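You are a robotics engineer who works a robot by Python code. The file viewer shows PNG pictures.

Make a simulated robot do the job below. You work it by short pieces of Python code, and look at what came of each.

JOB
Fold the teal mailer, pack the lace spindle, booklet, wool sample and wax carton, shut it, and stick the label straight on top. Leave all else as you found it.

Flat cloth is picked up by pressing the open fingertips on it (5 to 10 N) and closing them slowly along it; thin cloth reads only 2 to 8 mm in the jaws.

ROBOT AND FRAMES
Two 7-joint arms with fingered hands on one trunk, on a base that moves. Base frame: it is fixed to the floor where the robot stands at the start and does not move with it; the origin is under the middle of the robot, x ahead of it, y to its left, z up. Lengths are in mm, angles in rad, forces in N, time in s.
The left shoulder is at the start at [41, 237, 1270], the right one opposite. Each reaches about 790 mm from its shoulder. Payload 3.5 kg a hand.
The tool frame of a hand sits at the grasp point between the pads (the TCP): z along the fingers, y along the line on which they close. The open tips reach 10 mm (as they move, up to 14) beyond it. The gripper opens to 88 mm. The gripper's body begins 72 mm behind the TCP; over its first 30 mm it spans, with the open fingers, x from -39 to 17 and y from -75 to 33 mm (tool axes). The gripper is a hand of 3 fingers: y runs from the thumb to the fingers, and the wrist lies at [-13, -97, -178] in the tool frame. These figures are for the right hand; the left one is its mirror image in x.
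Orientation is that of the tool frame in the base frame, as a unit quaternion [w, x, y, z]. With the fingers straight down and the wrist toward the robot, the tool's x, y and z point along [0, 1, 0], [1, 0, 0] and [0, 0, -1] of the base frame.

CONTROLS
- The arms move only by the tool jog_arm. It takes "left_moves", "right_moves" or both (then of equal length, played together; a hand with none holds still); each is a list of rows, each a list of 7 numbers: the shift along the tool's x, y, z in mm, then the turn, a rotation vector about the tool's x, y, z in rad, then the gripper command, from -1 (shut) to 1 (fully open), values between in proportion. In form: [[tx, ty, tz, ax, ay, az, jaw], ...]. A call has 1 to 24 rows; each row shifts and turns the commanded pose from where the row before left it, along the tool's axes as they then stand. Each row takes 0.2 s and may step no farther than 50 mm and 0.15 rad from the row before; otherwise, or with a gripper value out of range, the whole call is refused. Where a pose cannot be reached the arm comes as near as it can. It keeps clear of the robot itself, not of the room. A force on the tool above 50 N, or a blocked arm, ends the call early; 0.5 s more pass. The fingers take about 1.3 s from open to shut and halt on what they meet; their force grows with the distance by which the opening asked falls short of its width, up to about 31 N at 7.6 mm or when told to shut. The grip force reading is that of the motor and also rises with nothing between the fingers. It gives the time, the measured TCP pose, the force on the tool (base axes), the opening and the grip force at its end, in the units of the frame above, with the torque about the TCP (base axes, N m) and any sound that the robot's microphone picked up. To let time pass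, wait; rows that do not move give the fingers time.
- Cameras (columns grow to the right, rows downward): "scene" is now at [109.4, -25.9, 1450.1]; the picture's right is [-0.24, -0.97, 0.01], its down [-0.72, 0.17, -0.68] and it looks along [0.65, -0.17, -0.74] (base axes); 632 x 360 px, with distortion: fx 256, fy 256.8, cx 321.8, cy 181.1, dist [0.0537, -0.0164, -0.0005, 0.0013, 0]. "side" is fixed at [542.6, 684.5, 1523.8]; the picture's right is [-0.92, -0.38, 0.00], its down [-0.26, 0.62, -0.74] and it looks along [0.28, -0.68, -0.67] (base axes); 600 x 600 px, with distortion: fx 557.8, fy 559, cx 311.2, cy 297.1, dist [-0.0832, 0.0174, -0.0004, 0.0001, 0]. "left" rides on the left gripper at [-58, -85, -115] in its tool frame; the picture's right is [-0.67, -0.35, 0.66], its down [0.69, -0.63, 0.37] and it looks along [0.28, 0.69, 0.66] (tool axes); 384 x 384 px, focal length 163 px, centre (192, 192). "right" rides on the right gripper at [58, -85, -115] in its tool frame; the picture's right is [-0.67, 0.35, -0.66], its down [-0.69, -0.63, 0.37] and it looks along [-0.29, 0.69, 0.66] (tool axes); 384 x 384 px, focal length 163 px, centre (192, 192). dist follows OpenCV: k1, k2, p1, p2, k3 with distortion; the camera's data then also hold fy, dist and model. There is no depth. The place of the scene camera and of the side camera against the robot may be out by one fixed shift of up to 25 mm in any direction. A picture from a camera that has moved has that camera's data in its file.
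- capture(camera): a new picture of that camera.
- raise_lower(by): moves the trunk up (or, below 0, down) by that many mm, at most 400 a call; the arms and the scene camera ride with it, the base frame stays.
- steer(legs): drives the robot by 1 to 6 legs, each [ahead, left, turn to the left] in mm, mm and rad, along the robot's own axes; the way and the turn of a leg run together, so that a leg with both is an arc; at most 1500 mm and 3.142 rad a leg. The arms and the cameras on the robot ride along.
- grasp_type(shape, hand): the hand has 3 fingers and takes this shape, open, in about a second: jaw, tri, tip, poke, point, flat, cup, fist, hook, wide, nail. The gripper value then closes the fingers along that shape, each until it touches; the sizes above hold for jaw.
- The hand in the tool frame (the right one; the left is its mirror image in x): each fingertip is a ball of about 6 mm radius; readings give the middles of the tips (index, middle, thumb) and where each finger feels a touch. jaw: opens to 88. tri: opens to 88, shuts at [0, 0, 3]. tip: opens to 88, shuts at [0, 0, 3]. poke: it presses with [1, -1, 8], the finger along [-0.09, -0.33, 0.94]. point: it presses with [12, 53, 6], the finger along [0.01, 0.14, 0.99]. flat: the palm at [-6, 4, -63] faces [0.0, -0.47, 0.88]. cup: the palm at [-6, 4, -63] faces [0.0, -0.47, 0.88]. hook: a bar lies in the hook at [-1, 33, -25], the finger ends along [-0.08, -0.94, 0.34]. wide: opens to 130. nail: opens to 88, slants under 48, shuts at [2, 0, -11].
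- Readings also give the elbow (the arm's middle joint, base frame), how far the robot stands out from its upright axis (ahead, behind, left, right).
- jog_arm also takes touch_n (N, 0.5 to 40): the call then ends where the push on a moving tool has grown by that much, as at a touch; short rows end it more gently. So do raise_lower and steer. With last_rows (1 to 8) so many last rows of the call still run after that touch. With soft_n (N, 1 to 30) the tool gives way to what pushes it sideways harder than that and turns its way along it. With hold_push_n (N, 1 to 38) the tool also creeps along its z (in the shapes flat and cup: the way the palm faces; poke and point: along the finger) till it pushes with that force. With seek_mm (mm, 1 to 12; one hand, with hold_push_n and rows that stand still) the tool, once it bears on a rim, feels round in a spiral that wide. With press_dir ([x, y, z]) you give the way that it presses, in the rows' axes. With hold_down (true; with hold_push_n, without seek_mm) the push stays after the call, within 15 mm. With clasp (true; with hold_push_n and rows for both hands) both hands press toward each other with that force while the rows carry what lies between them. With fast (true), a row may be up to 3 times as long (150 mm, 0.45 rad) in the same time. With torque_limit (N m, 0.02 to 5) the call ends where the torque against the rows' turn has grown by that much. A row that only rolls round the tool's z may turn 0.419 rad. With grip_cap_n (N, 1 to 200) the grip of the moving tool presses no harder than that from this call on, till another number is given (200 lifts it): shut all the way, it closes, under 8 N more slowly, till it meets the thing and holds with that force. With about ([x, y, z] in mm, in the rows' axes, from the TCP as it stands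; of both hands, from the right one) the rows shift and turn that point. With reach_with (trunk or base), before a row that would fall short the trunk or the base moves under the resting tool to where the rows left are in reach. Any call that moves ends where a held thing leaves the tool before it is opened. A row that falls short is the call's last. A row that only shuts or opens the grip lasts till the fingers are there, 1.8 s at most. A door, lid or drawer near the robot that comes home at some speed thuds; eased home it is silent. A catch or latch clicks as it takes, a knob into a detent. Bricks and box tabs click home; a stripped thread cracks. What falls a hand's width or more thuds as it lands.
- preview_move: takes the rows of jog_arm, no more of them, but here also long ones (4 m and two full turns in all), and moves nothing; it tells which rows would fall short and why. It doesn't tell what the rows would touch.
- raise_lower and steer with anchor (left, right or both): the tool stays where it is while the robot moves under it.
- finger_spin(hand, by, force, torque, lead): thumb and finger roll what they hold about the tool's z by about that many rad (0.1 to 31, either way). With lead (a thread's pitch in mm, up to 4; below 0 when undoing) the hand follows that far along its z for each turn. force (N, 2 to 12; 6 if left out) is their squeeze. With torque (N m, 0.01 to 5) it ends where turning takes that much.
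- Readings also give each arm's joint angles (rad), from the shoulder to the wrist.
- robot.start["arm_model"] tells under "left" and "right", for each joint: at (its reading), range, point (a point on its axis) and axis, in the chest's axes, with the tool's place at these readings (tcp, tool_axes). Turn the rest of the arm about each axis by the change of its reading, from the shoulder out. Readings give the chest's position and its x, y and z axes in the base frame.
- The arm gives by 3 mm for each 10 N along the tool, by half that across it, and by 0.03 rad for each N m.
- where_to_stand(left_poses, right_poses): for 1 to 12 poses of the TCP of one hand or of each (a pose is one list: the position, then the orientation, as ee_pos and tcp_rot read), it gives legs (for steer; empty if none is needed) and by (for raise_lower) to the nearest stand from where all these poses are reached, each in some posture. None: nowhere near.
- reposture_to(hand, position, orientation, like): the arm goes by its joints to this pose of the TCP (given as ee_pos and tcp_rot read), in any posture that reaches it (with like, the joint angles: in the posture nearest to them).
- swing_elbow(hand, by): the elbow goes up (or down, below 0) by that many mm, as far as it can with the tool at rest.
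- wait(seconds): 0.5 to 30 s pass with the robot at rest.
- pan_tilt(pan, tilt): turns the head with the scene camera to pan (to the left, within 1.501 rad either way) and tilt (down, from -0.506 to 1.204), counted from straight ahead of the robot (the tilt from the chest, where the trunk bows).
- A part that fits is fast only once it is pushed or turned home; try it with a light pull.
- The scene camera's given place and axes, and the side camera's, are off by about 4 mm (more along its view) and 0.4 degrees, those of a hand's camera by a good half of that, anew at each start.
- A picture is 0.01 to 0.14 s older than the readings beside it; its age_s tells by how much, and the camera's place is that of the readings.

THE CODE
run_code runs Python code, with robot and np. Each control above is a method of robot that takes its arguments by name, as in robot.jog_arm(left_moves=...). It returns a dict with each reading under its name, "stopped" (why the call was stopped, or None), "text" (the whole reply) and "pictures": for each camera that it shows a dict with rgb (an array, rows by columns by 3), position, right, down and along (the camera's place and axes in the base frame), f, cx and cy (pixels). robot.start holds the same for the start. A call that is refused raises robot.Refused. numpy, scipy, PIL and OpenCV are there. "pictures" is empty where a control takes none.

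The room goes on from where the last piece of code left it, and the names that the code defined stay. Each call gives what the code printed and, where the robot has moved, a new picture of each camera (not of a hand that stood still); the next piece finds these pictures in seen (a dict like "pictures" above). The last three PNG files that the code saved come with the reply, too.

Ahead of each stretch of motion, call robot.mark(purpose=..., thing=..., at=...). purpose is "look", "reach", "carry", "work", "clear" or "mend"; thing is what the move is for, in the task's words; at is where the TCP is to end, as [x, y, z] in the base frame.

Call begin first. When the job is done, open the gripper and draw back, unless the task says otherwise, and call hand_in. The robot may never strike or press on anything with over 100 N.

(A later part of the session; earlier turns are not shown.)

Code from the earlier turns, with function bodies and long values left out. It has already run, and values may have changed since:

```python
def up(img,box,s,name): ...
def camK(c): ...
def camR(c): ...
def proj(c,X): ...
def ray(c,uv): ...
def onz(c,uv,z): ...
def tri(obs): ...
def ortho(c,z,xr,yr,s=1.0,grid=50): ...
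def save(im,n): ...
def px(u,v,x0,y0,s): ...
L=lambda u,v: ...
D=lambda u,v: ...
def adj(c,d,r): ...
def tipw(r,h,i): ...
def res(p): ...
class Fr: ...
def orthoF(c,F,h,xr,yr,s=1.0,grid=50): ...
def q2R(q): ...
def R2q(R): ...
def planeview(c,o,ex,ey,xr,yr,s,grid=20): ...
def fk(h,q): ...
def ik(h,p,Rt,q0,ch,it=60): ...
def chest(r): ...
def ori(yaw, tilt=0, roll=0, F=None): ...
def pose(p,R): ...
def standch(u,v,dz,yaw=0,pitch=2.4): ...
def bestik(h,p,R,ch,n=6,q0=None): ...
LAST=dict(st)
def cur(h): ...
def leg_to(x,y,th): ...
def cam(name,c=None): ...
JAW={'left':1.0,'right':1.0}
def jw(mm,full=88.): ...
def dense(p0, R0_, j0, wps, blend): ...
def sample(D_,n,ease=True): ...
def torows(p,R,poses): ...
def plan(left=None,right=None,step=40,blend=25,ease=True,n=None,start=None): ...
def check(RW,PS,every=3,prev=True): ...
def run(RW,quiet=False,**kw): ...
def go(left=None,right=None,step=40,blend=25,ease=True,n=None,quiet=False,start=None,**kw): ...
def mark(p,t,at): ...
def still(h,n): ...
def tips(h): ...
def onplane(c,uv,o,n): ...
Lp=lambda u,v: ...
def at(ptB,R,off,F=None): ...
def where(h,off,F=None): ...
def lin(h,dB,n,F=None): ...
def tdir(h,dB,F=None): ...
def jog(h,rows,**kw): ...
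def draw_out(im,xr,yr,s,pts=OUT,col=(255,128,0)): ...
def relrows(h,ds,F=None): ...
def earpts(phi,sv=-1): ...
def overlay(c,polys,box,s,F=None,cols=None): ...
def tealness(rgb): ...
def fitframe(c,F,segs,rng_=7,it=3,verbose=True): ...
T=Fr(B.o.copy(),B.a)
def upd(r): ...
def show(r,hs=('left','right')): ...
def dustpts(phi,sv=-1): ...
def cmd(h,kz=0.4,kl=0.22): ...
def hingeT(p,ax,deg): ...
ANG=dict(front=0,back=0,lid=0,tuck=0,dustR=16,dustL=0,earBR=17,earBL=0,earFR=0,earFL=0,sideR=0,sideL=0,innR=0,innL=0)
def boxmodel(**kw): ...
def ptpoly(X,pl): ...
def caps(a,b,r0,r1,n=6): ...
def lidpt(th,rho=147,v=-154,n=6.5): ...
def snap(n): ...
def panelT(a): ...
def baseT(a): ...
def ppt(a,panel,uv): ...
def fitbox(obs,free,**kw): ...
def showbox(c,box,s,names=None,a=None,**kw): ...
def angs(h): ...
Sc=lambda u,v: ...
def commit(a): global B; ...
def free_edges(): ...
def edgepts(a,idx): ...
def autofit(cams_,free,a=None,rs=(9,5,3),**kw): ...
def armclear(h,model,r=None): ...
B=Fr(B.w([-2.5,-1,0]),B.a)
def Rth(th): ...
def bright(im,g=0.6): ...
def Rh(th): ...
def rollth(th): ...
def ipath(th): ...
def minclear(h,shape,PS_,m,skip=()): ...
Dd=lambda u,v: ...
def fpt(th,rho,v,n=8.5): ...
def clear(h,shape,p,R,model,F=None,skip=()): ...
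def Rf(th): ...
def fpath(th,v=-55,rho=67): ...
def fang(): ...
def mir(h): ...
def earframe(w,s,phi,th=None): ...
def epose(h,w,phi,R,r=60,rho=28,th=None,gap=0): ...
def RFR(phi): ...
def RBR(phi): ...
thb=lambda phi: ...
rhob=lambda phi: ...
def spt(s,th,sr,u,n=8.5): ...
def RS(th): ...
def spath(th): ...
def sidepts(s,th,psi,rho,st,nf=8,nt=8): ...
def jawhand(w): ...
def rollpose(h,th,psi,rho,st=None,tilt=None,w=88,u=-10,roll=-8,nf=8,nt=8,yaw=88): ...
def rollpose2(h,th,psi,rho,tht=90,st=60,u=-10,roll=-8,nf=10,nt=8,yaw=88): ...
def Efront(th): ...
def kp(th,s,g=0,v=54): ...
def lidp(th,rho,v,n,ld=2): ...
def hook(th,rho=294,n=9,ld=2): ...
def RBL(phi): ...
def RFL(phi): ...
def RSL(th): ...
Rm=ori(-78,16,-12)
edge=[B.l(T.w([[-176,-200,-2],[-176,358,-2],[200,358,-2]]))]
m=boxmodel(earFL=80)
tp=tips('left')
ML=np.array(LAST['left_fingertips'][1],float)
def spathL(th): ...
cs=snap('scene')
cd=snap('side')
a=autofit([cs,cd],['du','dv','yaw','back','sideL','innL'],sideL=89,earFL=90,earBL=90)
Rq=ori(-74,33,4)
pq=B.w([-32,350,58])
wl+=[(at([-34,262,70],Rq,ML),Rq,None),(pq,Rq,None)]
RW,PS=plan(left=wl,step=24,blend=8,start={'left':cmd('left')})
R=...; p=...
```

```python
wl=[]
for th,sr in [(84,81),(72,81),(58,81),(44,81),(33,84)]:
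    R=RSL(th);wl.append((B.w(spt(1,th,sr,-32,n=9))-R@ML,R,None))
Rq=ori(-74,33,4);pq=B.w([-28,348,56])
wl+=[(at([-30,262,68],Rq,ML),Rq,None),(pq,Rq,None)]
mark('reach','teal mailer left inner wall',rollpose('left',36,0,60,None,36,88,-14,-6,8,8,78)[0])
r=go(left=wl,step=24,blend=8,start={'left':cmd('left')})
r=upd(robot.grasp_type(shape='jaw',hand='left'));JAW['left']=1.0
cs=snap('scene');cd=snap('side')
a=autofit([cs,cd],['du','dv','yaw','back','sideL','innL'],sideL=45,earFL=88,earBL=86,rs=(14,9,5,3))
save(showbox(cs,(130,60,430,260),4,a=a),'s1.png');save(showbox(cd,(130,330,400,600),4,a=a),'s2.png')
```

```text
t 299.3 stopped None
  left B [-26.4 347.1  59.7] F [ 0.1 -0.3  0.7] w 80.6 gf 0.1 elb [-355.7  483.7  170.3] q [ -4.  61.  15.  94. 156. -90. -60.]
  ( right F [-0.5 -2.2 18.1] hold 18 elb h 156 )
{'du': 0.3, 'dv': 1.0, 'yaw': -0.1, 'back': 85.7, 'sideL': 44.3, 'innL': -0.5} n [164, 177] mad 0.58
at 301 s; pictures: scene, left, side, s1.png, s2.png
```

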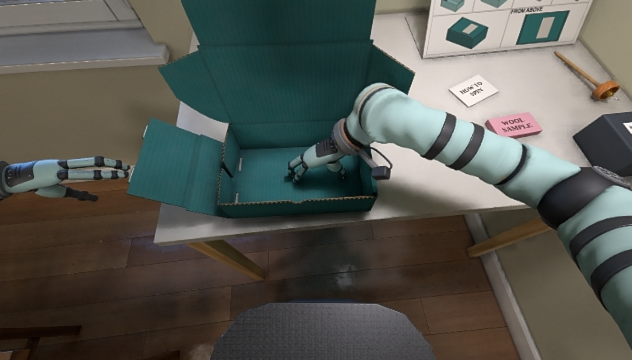

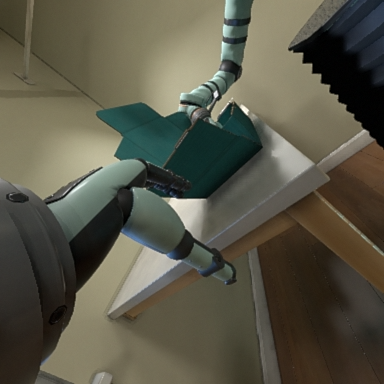

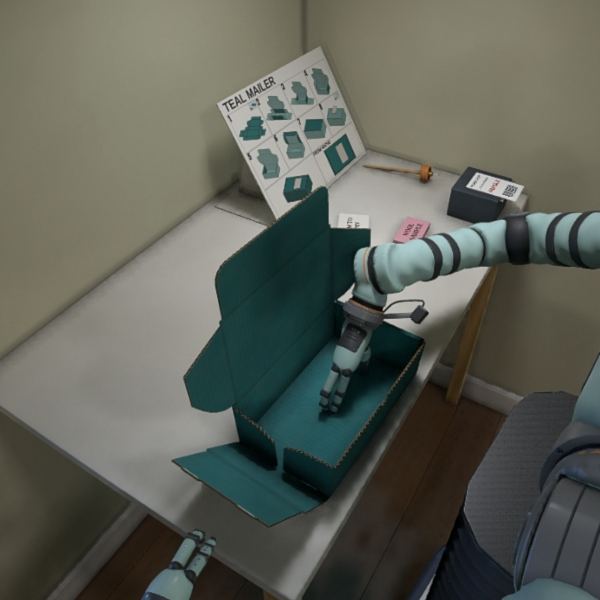

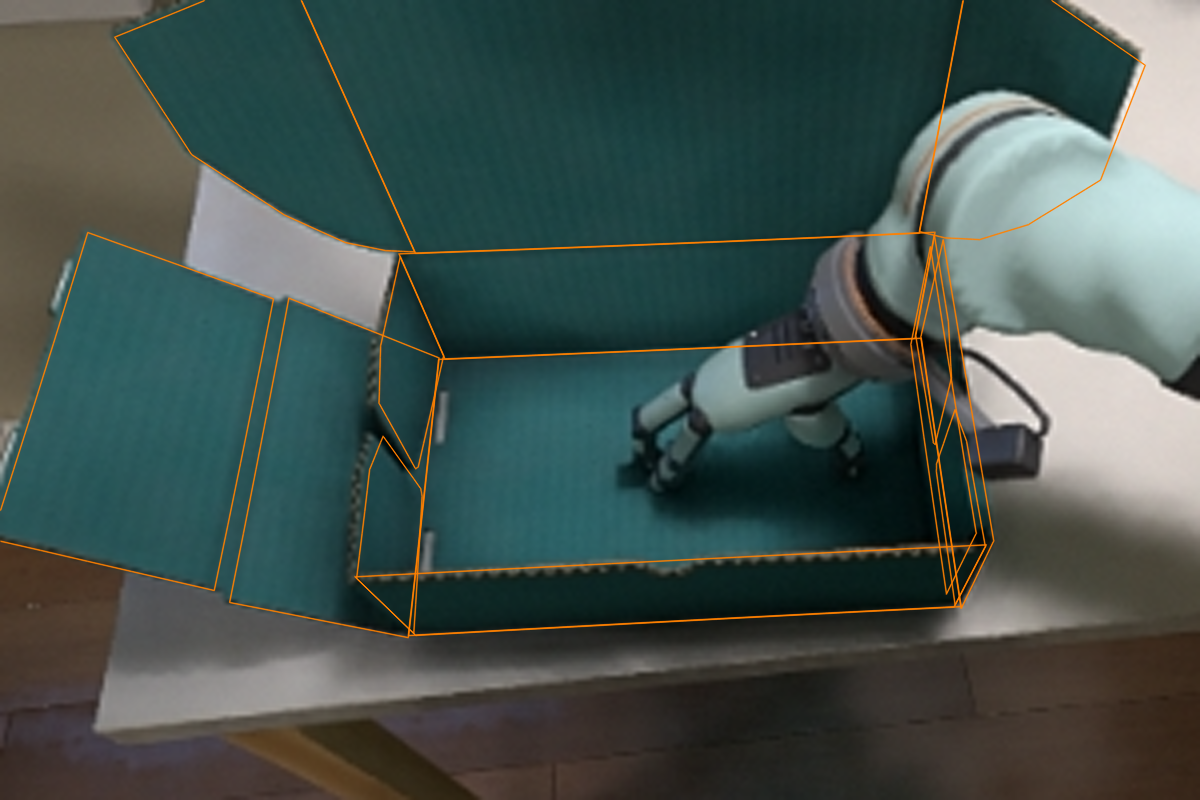

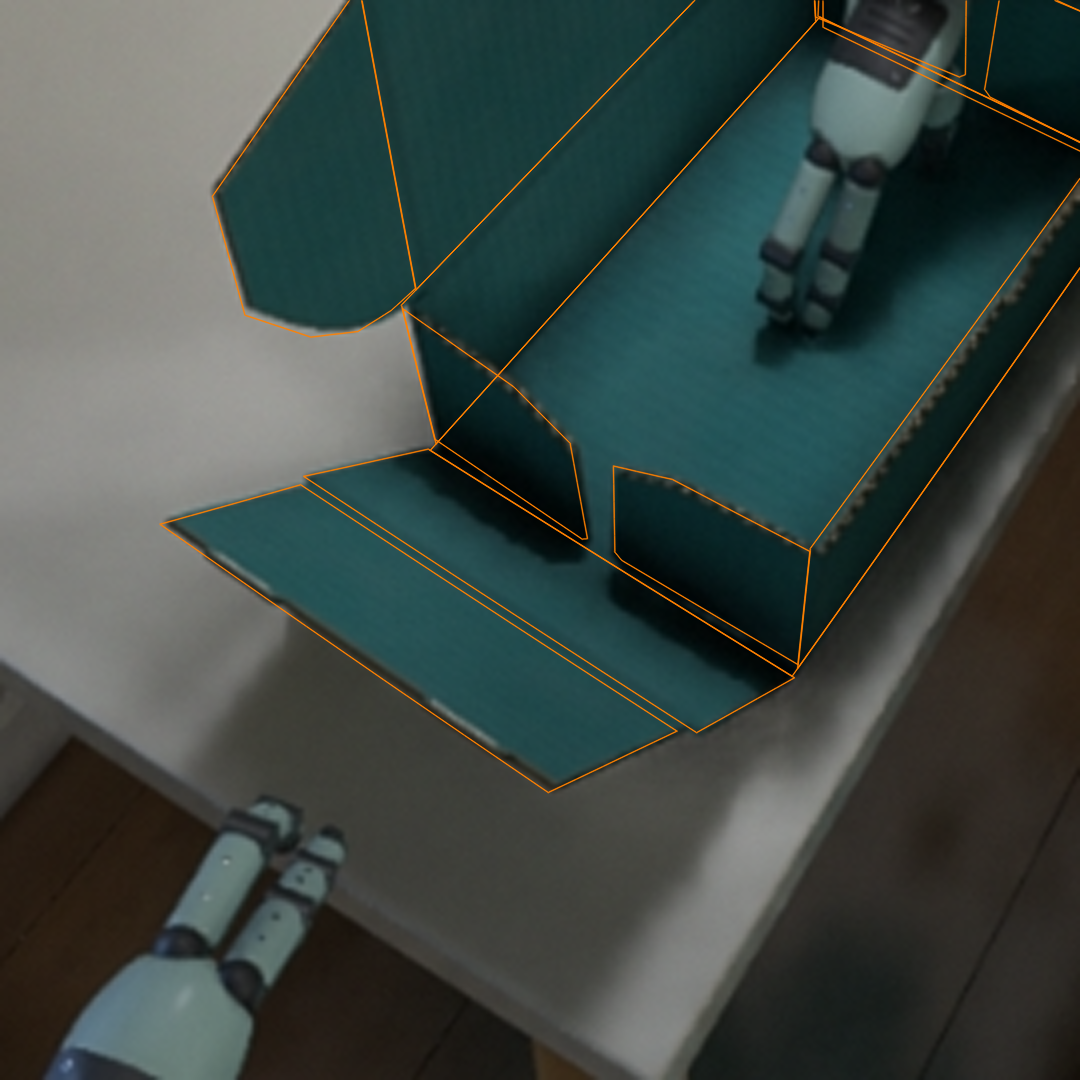

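```python
commit(a)
SA=[((37,0,60,None,35,88),dict(u=-14,roll=-6,yaw=76,nf=8)),((55,0,62,None,38,88),dict(u=-12,roll=-7,yaw=81,nf=9)),((74,0,65,None,40,88),dict(yaw=85,nf=10)),((89,5,67,None,41,88),dict(nf=10)),((91,24,67,None,41,88),dict(nf=10)),((91,45,66,None,39,82),dict(nf=10)),((91,66,64,None,34,76),dict(nf=10)),
    ((90,86,61,60),dict(nf=10,nt=7.5,yaw=90)),((90,103,60,50),dict(nf=10,nt=7.5,yaw=90)),((90,120,59,41),dict(nf=9,nt=7.5,yaw=90))]
SB=[((90,134,58,34),dict(nf=8,nt=7.5,yaw=90)),((90,148,57,28),dict(nf=7.5,nt=7.2,yaw=90)),((90,162,57,25),dict(nf=7.5,nt=7,yaw=90)),((90,172,57,23),dict(nf=7.5,nt=7,yaw=90)),((90,181,57,23),dict(nf=7.5,nt=7,yaw=90))]
q=np.array(LAST['left_joint angles']);ch=chest(LAST)
for x,k in SA+SB:
    p,R,j,tilt,w=rollpose('left',*x,**k);q,ep,er,pts=ik('left',p,R,q,ch)
    m=boxmodel(sideL=max(x[0],44),innL=x[1],earFL=90,earBL=90)
    print(x[:2],'tcp',B.l(p),'tilt %.0f w %.0f err %.0f'%(tilt,w,ep),np.round(q*57.3),clear('left',jawhand(w),p,R,m),min(float(v.split()[0]) for v in clear('right','jaw',*cur('right'),{'innL':m['innL']},skip=('thumb','middle','index')).values()))
wl=[rollpose('left',*x,**k)[:3] for x,k in SA]
RW,PS=plan(left=wl,step=18,blend=6)
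print(len(RW['left']),np.round([(x[6]+1)*44 for x in RW['left']],1));check(RW,PS,30)
```

```text
frame in table [-70.8  73.3   0. ] -3.2
(37, 0) tcp [-23.5 303.9  56.7] tilt 35 w 88 err 0 [ -1.  57.  12.  97. 154. -87. -62.] {'palm': '51 innL', 'wrist': '113 innL', 'cam': '151 innL', 'index': '8 innL', 'middle': '9 innL', 'thumb': '60 table'} 64.0
(55, 0) tcp [-16.9 273.2  90. ] tilt 38 w 88 err 0 [  4.  58.  10. 100. 157. -88. -59.] {'palm': '51 innL', 'wrist': '112 innL', 'cam': '152 innL', 'index': '-1 innL', 'middle': '-1 innL', 'thumb': '59 table'} 64.0
(74, 0) tcp [-11.3 230.3 115.5] tilt 40 w 88 err 0 [  9.  58.   6. 104. 156. -86. -57.] {'palm': '61 innL', 'wrist': '122 innL', 'cam': '146 table', 'index': '3 innL', 'middle': '2 innL', 'thumb': '77 table'} 64.0
(89, 5) tcp [ -9.1 184.  126.1] tilt 41 w 88 err 0 [ 15.  56.   1. 107. 153. -82. -54.] {'palm': '68 innL', 'wrist': '100 dustL', 'cam': '135 table', 'index': '3 innL', 'middle': '2 innL', 'thumb': '74 innL'} 64.0
(91, 24) tcp [ -9.1 155.2 123.4] tilt 41 w 88 err 0 [ 17.  54.  -2. 110. 147. -78. -53.] {'palm': '72 innL', 'wrist': '81 dustL', 'cam': '126 table', 'index': '2 innL', 'middle': '2 innL', 'thumb': '48 sideL'} 64.0
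(91, 45) tcp [ -9.5 131.4 114.3] tilt 39 w 82 err 0 [ 18.  53.  -6. 112. 141. -74. -51.] {'palm': '67 innL', 'wrist': '69 dustL', 'cam': '121 table', 'index': '2 innL', 'middle': '3 innL', 'thumb': '23 sideL'} 64.0
(91, 66) tcp [-10.2 115.5  99.9] tilt 34 w 76 err 0 [ 20.  53. -10. 115. 133. -71. -47.] {'palm': '59 innL', 'wrist': '64 dustL', 'cam': '109 sideL', 'index': '2 innL', 'middle': '3 innL', 'thumb': '7 sideL'} 64.0
(90, 86) tcp [ -9.4 110.1  83. ] tilt 30 w 71 err 0 [ 23.  53. -13. 114. 130. -72. -46.] {'palm': '46 innL', 'wrist': '58 dustL', 'cam': '99 sideL', 'index': '1 innL', 'middle': '3 innL', 'thumb': '-0 sideL'} 60.0
(90, 103) tcp [-10.  109.2  68.6] tilt 25 w 68 err 0 [ 24.  55. -17. 115. 123. -70. -42.] {'palm': '34 innL', 'wrist': '58 sideL', 'cam': '92 sideL', 'index': '1 innL', 'middle': '3 innL', 'thumb': '-1 sideL'} 60.0
(90, 120) tcp [-10.7 111.3  54.7] tilt 19 w 60 err 0 [ 26.  56. -20. 116. 118. -70. -38.] {'palm': '23 innL', 'wrist': '50 sideL', 'cam': '86 sideL', 'index': '0 innL', 'middle': '2 innL', 'thumb': '-1 sideL'} 64.0
(90, 134) tcp [-11.1 115.1  44.4] tilt 16 w 51 err 0 [ 26.  57. -21. 117. 114. -71. -35.] {'palm': '15 innL', 'wrist': '45 sideL', 'cam': '84 sideL', 'index': '-1 innL', 'middle': '1 innL', 'thumb': '-1 sideL'} 64.0
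(90, 148) tcp [-11.5 120.1  36.1] tilt 14 w 39 err 0 [ 26.  57. -22. 117. 113. -71. -35.] {'palm': '7 innL', 'wrist': '43 sideL', 'cam': '84 sideL', 'index': '-1 innL', 'middle': '0 innL', 'thumb': '-1 sideL'} 64.0
(90, 162) tcp [-11.8 125.6  30.4] tilt 11 w 26 err 0 [ 27.  58. -24. 117. 110. -72. -32.] {'palm': '3 innL', 'wrist': '42 sideL', 'cam': '84 sideL', 'index': '-1 innL', 'middle': '-0 innL', 'thumb': '-1 sideL'} 64.0
(90, 172) tcp [-12.  130.3  27.3] tilt 10 w 17 err 0 [ 27.  59. -24. 117. 110. -72. -33.] {'palm': '0 innL', 'wrist': '43 sideL', 'cam': '87 sideL', 'index': '-1 innL', 'middle': '-0 innL', 'thumb': '-1 sideL'} 64.0
(90, 181) tcp [-12.1 134.6  26.2] tilt 8 w 8 err 0 [ 27.  59. -24. 118. 109. -72. -31.] {'palm': '-1 innL', 'wrist': '45 sideL', 'cam': '88 sideL', 'index': '-1 innL', 'middle': '-0 innL', 'thumb': '-1 sideL'} 64.0
22 [88.  88.  88.  88.  88.  88.  88.  88.  88.  88.  88.  88.  87.6 83.5 79.7 76.1 72.2 69.9 68.4 64.8 61.6 60.1]
left 21 tcp [-10.7 111.3  54.7] err 0 q [ 26.  56. -19. 116. 118. -71. -37.] elb [-237.8  438.7  145. ] wr [-17.1 260.8 191.9]
every row is in reach
left fingertips at the last pose, as now bent (base frame): [[718.0, 229.0, 871.0], [732.0, 226.0, 872.0], [747.0, 320.0, 840.0]]
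at 303 s; pictures: scene, side
```

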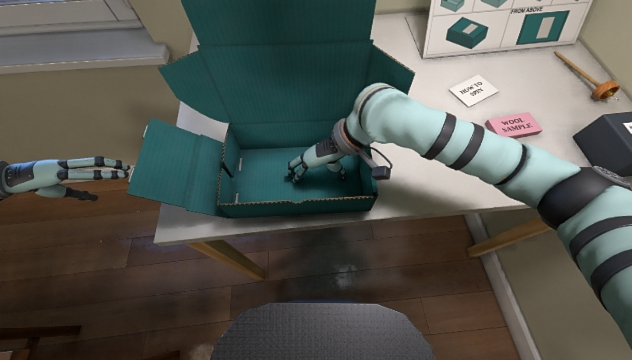

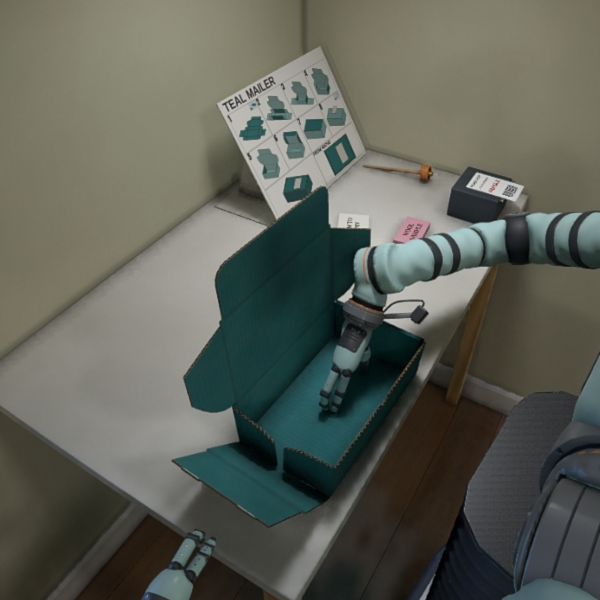

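```python
mark('work','teal mailer left inner wall',wl[-1][0])
r=run(RW,grip_cap_n=14)
print(tips('left'))
cs=snap('scene');cd=snap('side')
a=autofit([cs,cd],['du','dv','yaw','back'],sideL=90,innL=120,earFL=90,earBL=90)
save(showbox(cs,(180,80,400,240),5,a=a),'s1.png');save(showbox(snap('right'),(130,40,330,200),5,a=a,names=['innL','sideL']),'s2.png')
```

```text
t 307.7 stopped None
  left B [-14.2 111.7  54.7] F [0.5 1.1 2.8] w 74.4 gf 4.9 elb [-241.3  440.2  143.2] q [ 25.  55. -18. 117. 118. -72. -37.]
     left_touch [[-5.3, 35.3, 8.2], None, [-0.7, -32.2, 5.7]]
  ( right F [-0.2 -2.  18.2] hold 18 elb h 156 )
[[-21.   74.8  61.2]
 [ -7.3  71.   67. ]
 [-11.9 146.   39.7]]
{'du': -0.4, 'dv': -0.6, 'yaw': 0.1, 'back': 85.5} n [125, 137] mad 0.74
at 309 s; pictures: scene, left, side, s1.png, s2.png
```

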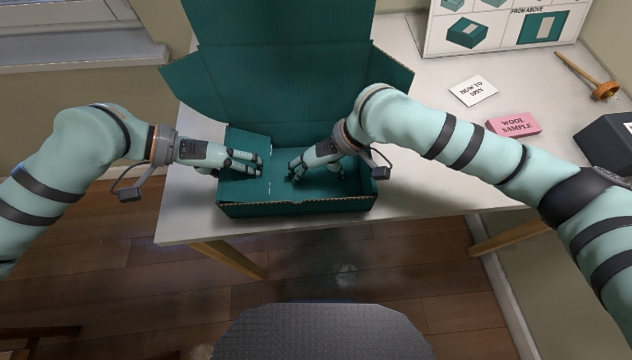

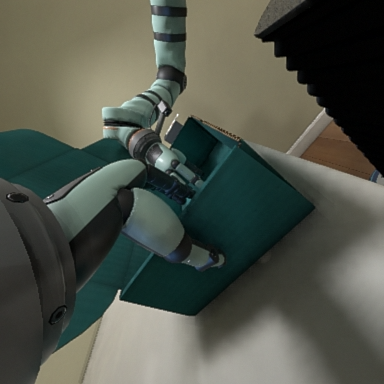

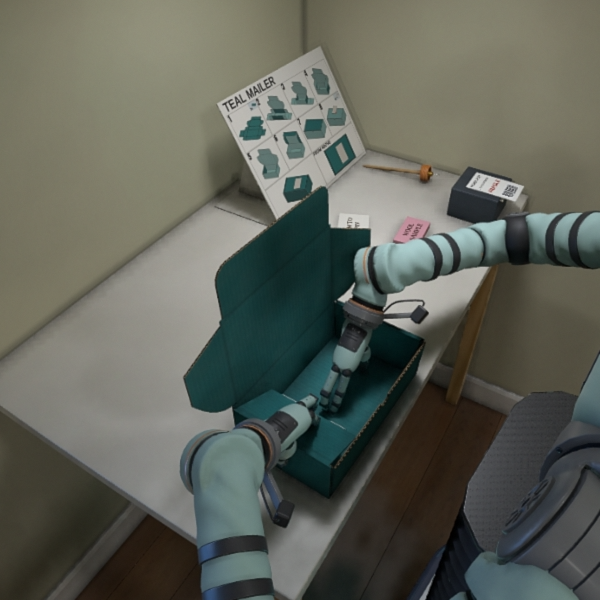

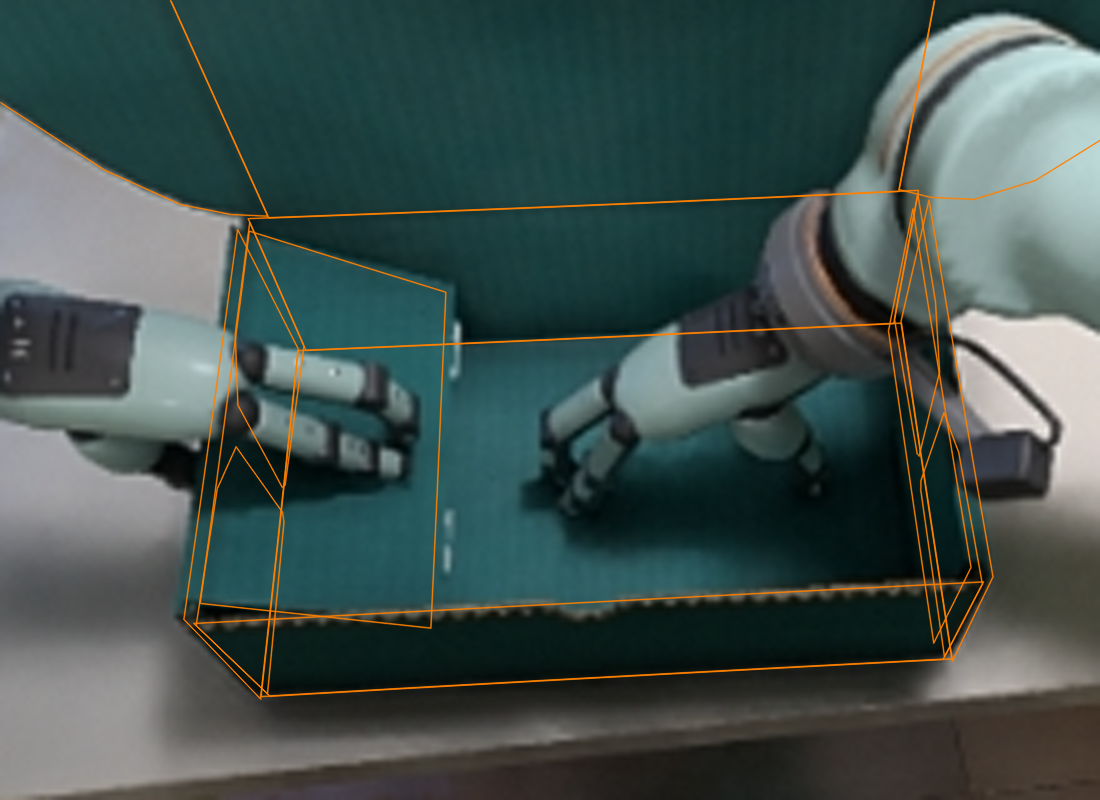

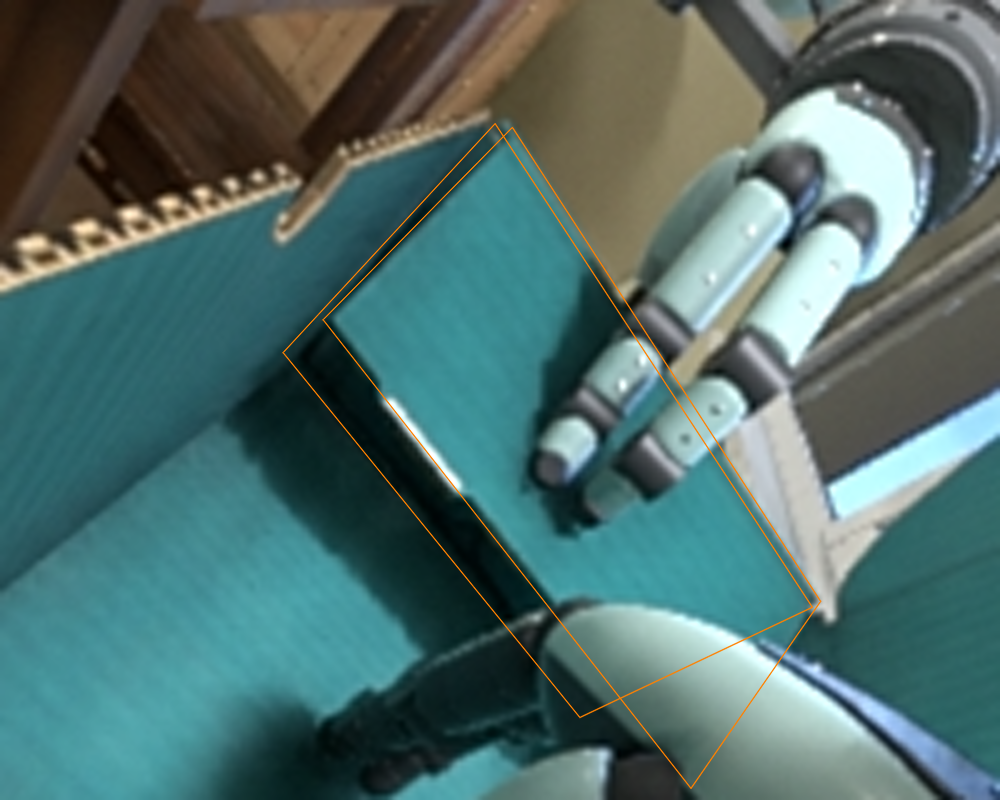

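```python
wl=[rollpose('left',*x,**k)[:3] for x,k in SB]
JAW['left']=jw(58)
RW,PS=plan(left=wl,step=4.2,blend=2,ease=False,start={'left':cmd('left')})
rows=[list(x) for x in RW['left']]
js=[x[6] for x in rows];js=js[1:]+[-1.0]
for x,j in zip(rows,js): x[6]=j
print(len(rows),np.round([(x[6]+1)*44 for x in rows],1))
mark('work','teal mailer left inner wall',wl[-1][0])
r=jog('left',rows+[[0,0,0,0,0,0,-1.0]]*4,grip_cap_n=24)
print(tips('left'),LAST['left_fingertips'])
cs=snap('scene');cr=snap('right')
save(showbox(cs,(180,80,400,240),5,sideL=90,innL=180,earFL=90,earBL=90),'s1.png');up(cr['rgb'],(130,40,330,200),5,'s2.png')
```

```text
16 [54.7 53.1 51.4 48.3 43.4 38.8 35.9 33.1 30.3 27.4 23.4 18.5 14.6 11.1  7.7  0. ]
t 314.1 stopped None
  left B [-10.  131.4  28.3] F [ 3.6 -5.6  3.1] w 25.1 gf 23.5 elb [-234.8  445.4  156.2] q [ 26.  58. -23. 118. 109. -73. -30.]
     left_mean force [2.86, -5.41, 3.31]
     left_touch [[-4.8, 17.1, 3.1], [8.1, 16.5, 3.0], [0.1, -8.5, 1.2]]
  ( right F [-0.6 -1.  17.8] hold 18 elb h 156 )
[[-14.8 110.4  27. ]
 [ -1.2 111.2  29.8]
 [ -9.5 143.6  26.1]] [[-5.0, 20.7, 3.5], [8.8, 20.1, 2.6], [0.2, -12.4, 0.5]]
at 314 s; pictures: scene, left, side, s1.png, s2.png
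```

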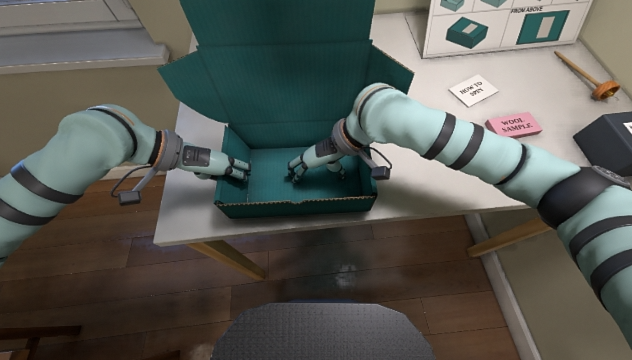

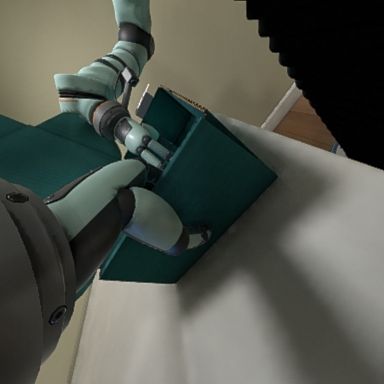

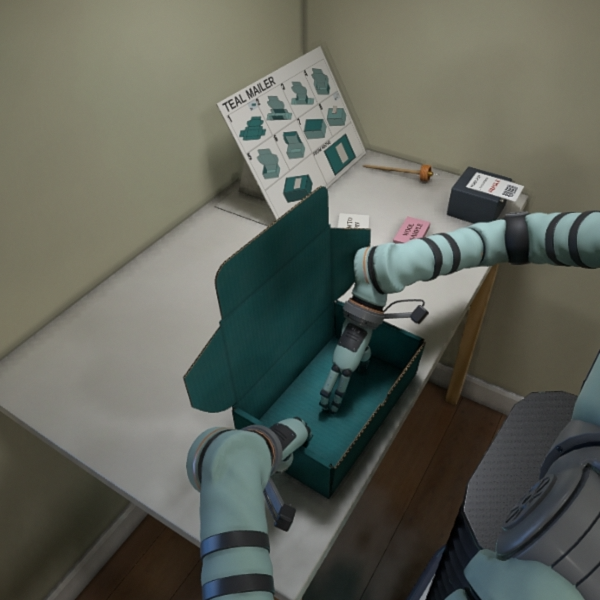

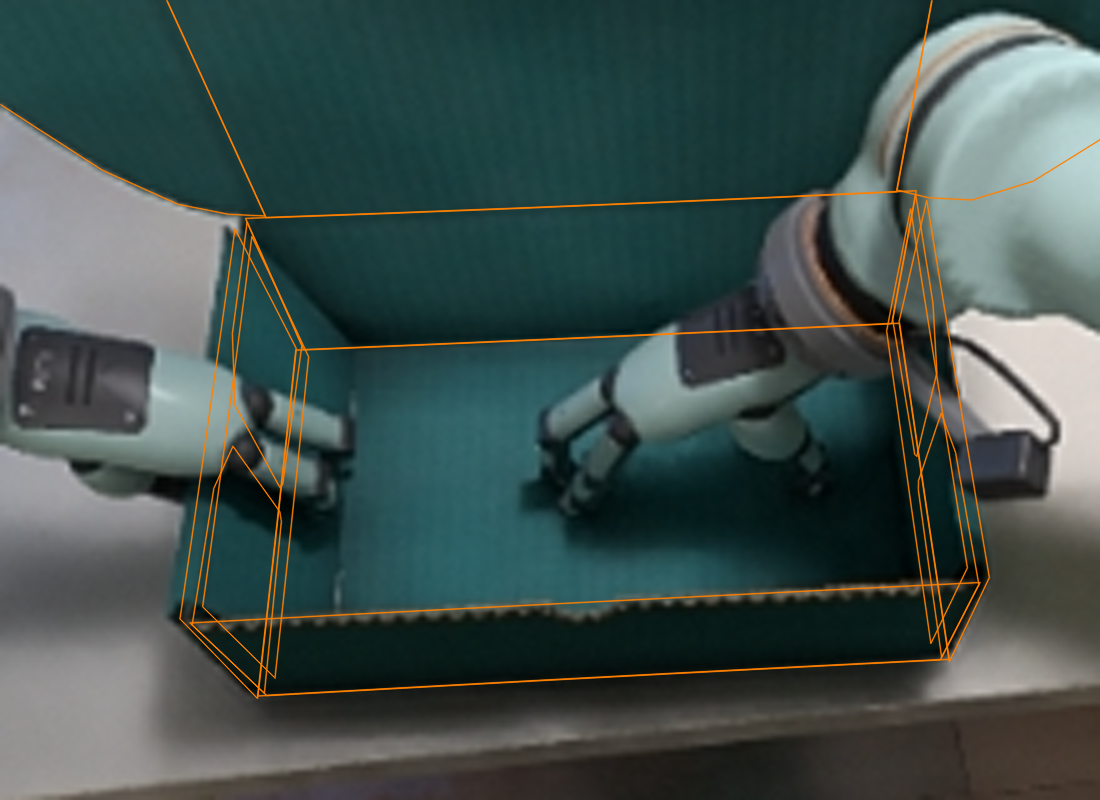

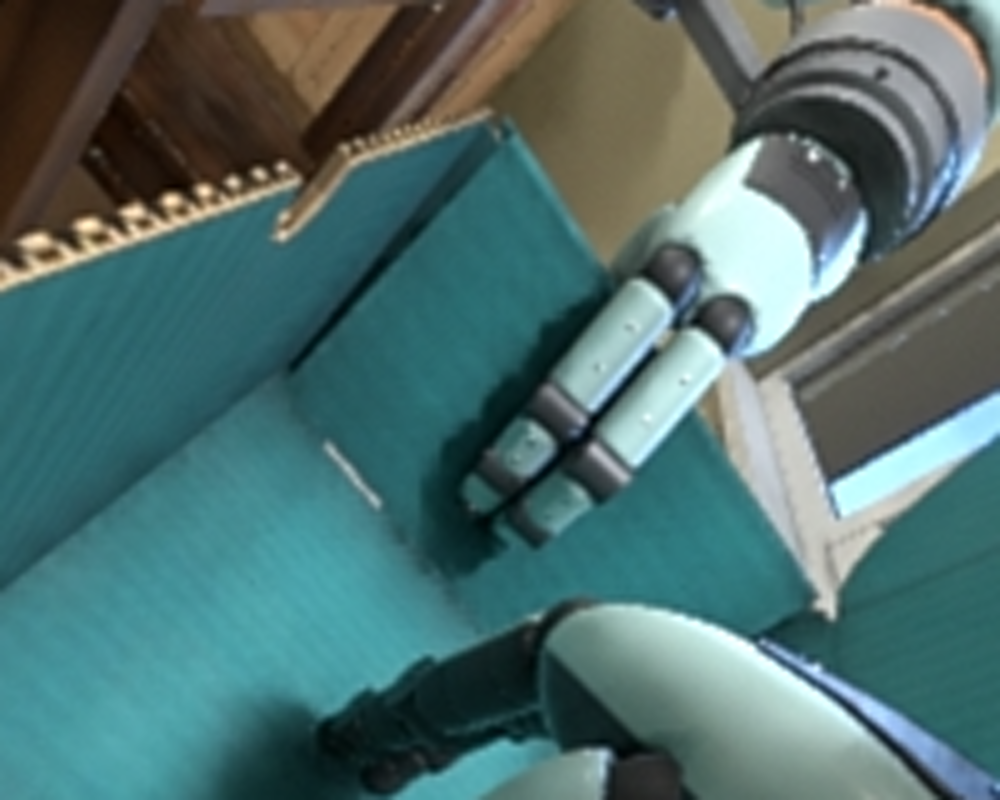

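```python
import inspect
cs=snap('scene');cd=snap('side');cl=snap('left')
print(type(cs), [k for k in cs] if isinstance(cs,dict) else dir(cs))
up(cs['rgb'],(0,0,632,360),2,'a.png');up(cd['rgb'],(0,0,600,600),2,'b.png');up(cl['rgb'],(0,0,384,384),2,'c.png')
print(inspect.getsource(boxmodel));print(ANG)
```

```text
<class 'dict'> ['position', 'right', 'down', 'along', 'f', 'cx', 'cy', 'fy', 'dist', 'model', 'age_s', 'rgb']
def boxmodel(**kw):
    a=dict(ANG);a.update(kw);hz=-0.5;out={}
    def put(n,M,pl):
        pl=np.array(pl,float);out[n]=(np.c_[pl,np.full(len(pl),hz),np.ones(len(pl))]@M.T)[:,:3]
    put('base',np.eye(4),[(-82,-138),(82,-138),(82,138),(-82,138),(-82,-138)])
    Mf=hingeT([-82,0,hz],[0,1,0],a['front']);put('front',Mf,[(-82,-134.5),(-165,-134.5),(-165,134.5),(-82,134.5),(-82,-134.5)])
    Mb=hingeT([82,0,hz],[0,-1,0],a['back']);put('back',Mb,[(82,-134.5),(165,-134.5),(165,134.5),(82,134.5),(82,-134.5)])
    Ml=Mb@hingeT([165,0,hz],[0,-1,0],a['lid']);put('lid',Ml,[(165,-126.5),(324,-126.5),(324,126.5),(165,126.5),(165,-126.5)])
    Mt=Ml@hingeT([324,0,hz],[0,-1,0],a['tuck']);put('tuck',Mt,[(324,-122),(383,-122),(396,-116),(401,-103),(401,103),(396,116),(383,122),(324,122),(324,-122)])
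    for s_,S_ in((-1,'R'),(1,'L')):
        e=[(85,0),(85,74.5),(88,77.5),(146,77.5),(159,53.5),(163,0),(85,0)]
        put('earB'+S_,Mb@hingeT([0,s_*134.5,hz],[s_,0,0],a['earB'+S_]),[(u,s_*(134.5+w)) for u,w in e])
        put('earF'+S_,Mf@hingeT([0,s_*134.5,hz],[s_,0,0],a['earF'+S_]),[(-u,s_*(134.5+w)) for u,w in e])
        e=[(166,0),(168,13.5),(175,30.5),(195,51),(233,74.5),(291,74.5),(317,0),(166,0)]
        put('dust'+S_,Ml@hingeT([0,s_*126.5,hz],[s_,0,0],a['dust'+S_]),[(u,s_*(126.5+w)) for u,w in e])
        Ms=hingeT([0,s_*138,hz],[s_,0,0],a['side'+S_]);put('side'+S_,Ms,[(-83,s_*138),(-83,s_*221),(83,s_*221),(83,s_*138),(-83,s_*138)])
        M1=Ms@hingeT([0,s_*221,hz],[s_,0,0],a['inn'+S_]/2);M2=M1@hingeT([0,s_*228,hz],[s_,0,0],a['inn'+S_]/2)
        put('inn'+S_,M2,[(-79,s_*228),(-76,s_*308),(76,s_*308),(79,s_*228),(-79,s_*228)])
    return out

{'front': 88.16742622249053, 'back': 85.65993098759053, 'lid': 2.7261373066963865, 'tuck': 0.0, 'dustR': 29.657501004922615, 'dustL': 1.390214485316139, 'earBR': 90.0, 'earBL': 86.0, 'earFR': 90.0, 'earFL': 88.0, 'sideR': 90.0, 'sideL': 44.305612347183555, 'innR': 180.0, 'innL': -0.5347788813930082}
at 317 s; pictures: a.png, b.png, c.png
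```

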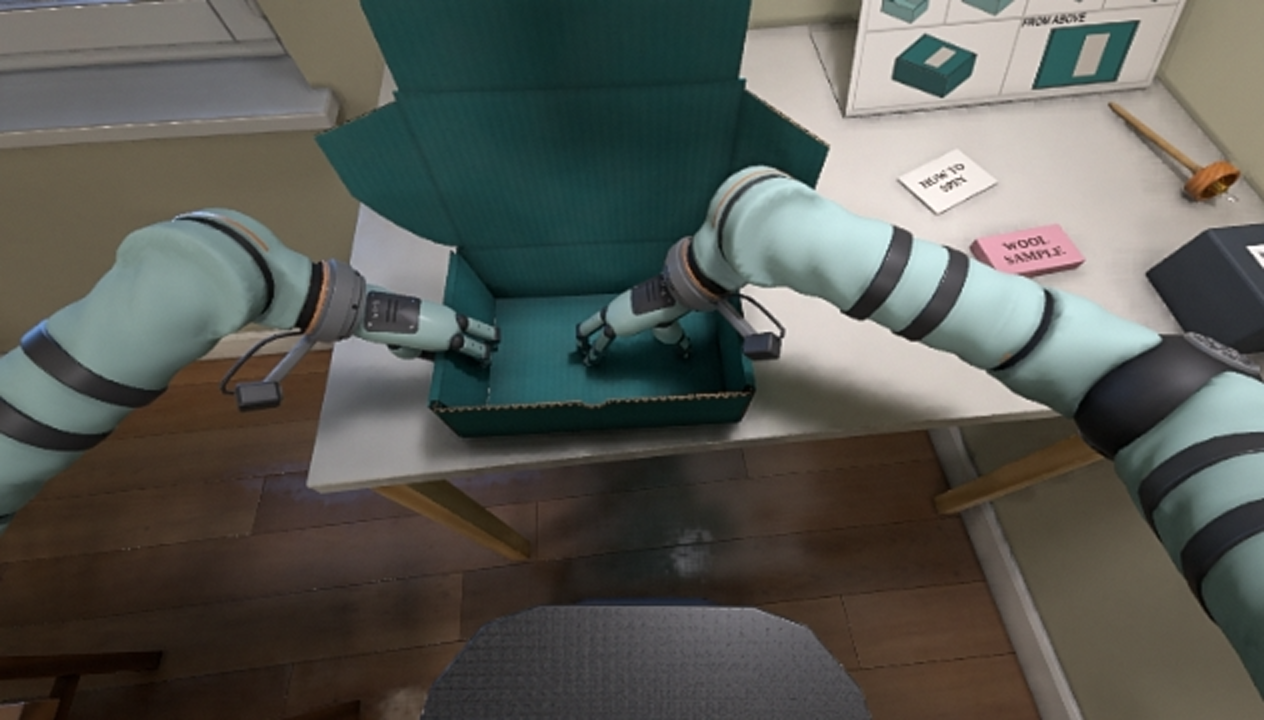

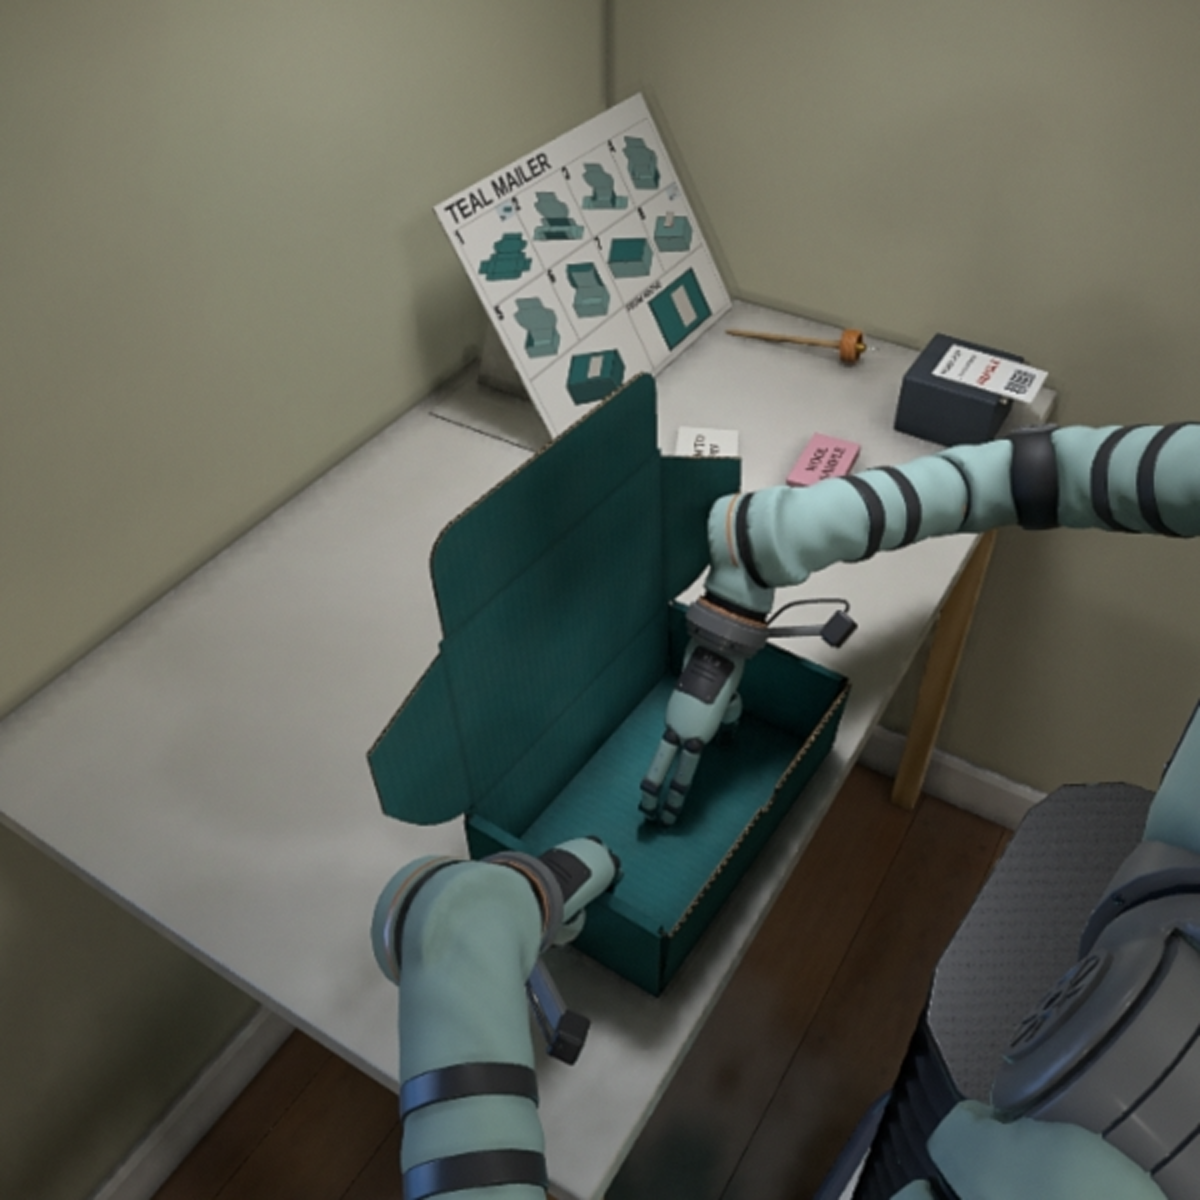

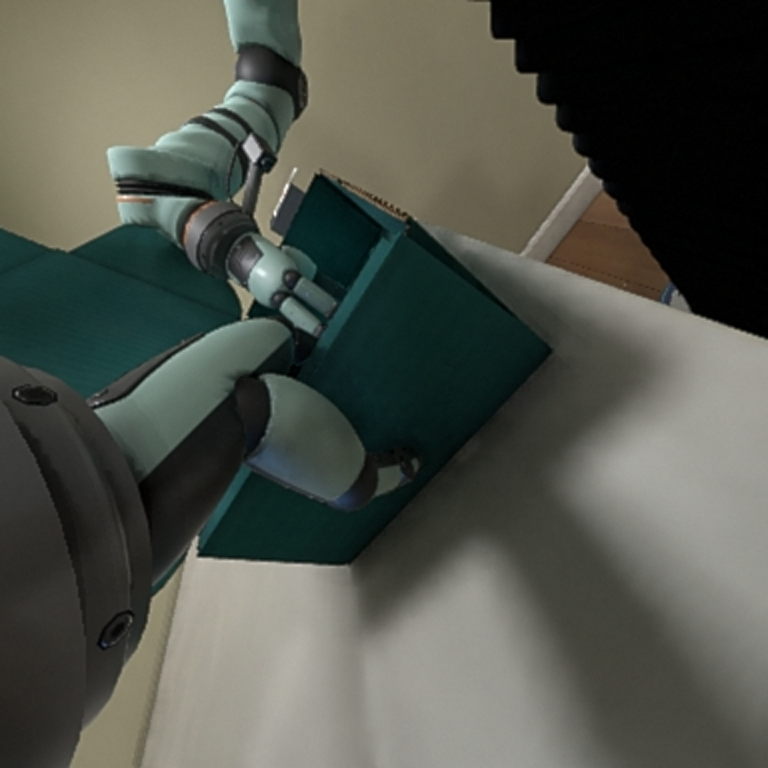

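```python
mark('work','teal mailer left inner wall',B.w([-10,128,32]))
rows=lin('left',[0,-3,4],4)+still('left',2)
for r_ in rows: r_[6]=-1
r=jog('left',rows,grip_cap_n=200)
print(LAST['left_fingertips'],[np.round(B.l(t),1) for t in tips('left')])
```

```text
t 318.5 stopped None
  left B [-11.  133.2  27.2] F [-0.2  8.7 -0.1] w 10.7 gf 30.9 elb [-233.2  445.7  155.7] q [ 27.  59. -23. 118. 109. -74. -30.]
     left_mean force [0.28, 8.55, -0.17]
     left_touch [[-1.6, 4.5, 0.8], [7.7, 5.1, 0.0], [0.7, -4.9, 1.9]]
  ( right F [-2.5 -4.6 17.9] hold 18 elb h 155 )
[[-2.0, 6.3, 1.7], [9.2, 7.7, 0.7], [0.1, -9.4, 1.1]] [array([-716. , -185.2, -776.5]), array([-705.1, -184.2, -773.7]), array([-716.9, -169.4, -777.7])]
at 319 s; pictures: scene, left, side
```

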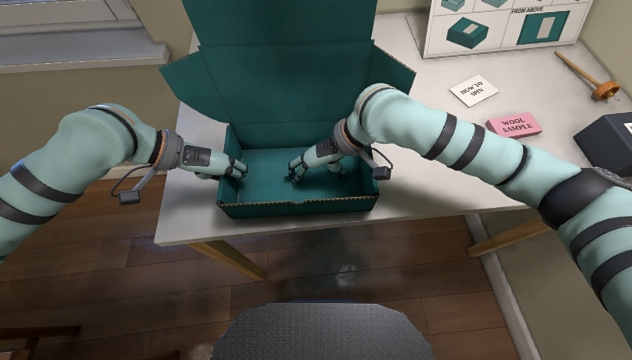

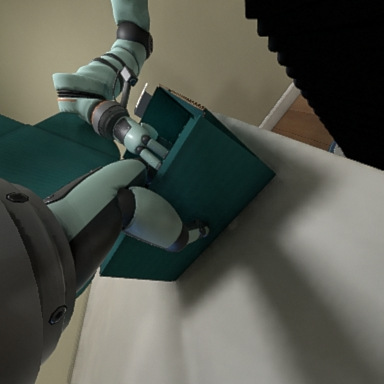

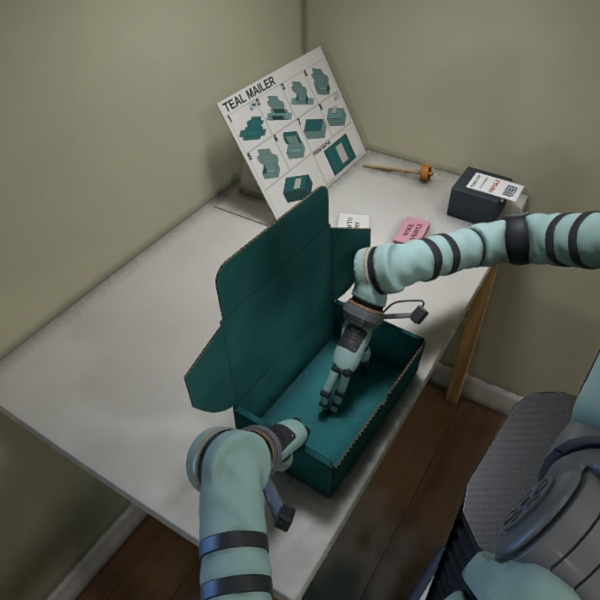

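```python
mark('work','teal mailer left wall tabs',B.w([-11,135,16]))
rows=lin('left',[0,2,0],2)+still('left',10)
r=jog('left',rows,hold_push_n=24,grip_cap_n=8,press_dir=tdir('left',[0,0,-1]))
print(LAST['left_fingertips'],tips('left'))
```

```text
t 321.4 stopped None
  >> heard: click, click
  left B [-12.5 131.7  15.7] F [-1.4 -0.5 23.3] w 14.4 gf 7.7 elb [-235.1  441.3  155.6] q [ 26.  58. -24. 117. 107. -73. -30.]
     left_mean force [0.01, 2.66, 18.17]
     left_touch [[-5.6, 2.9, 0.3], None, [1.4, -7.0, 1.5]]
  ( right F [ 1.9 -2.9 17.7] hold 18 elb h 158 )
[[-4.7, 7.9, 1.6], [9.1, 11.0, 1.8], [1.0, -10.6, 2.5]] [[-17.  123.7  14.4]
 [ -3.3 120.7  16.5]
 [-11.  142.   12.1]]
at 322 s; pictures: scene, left, side
```

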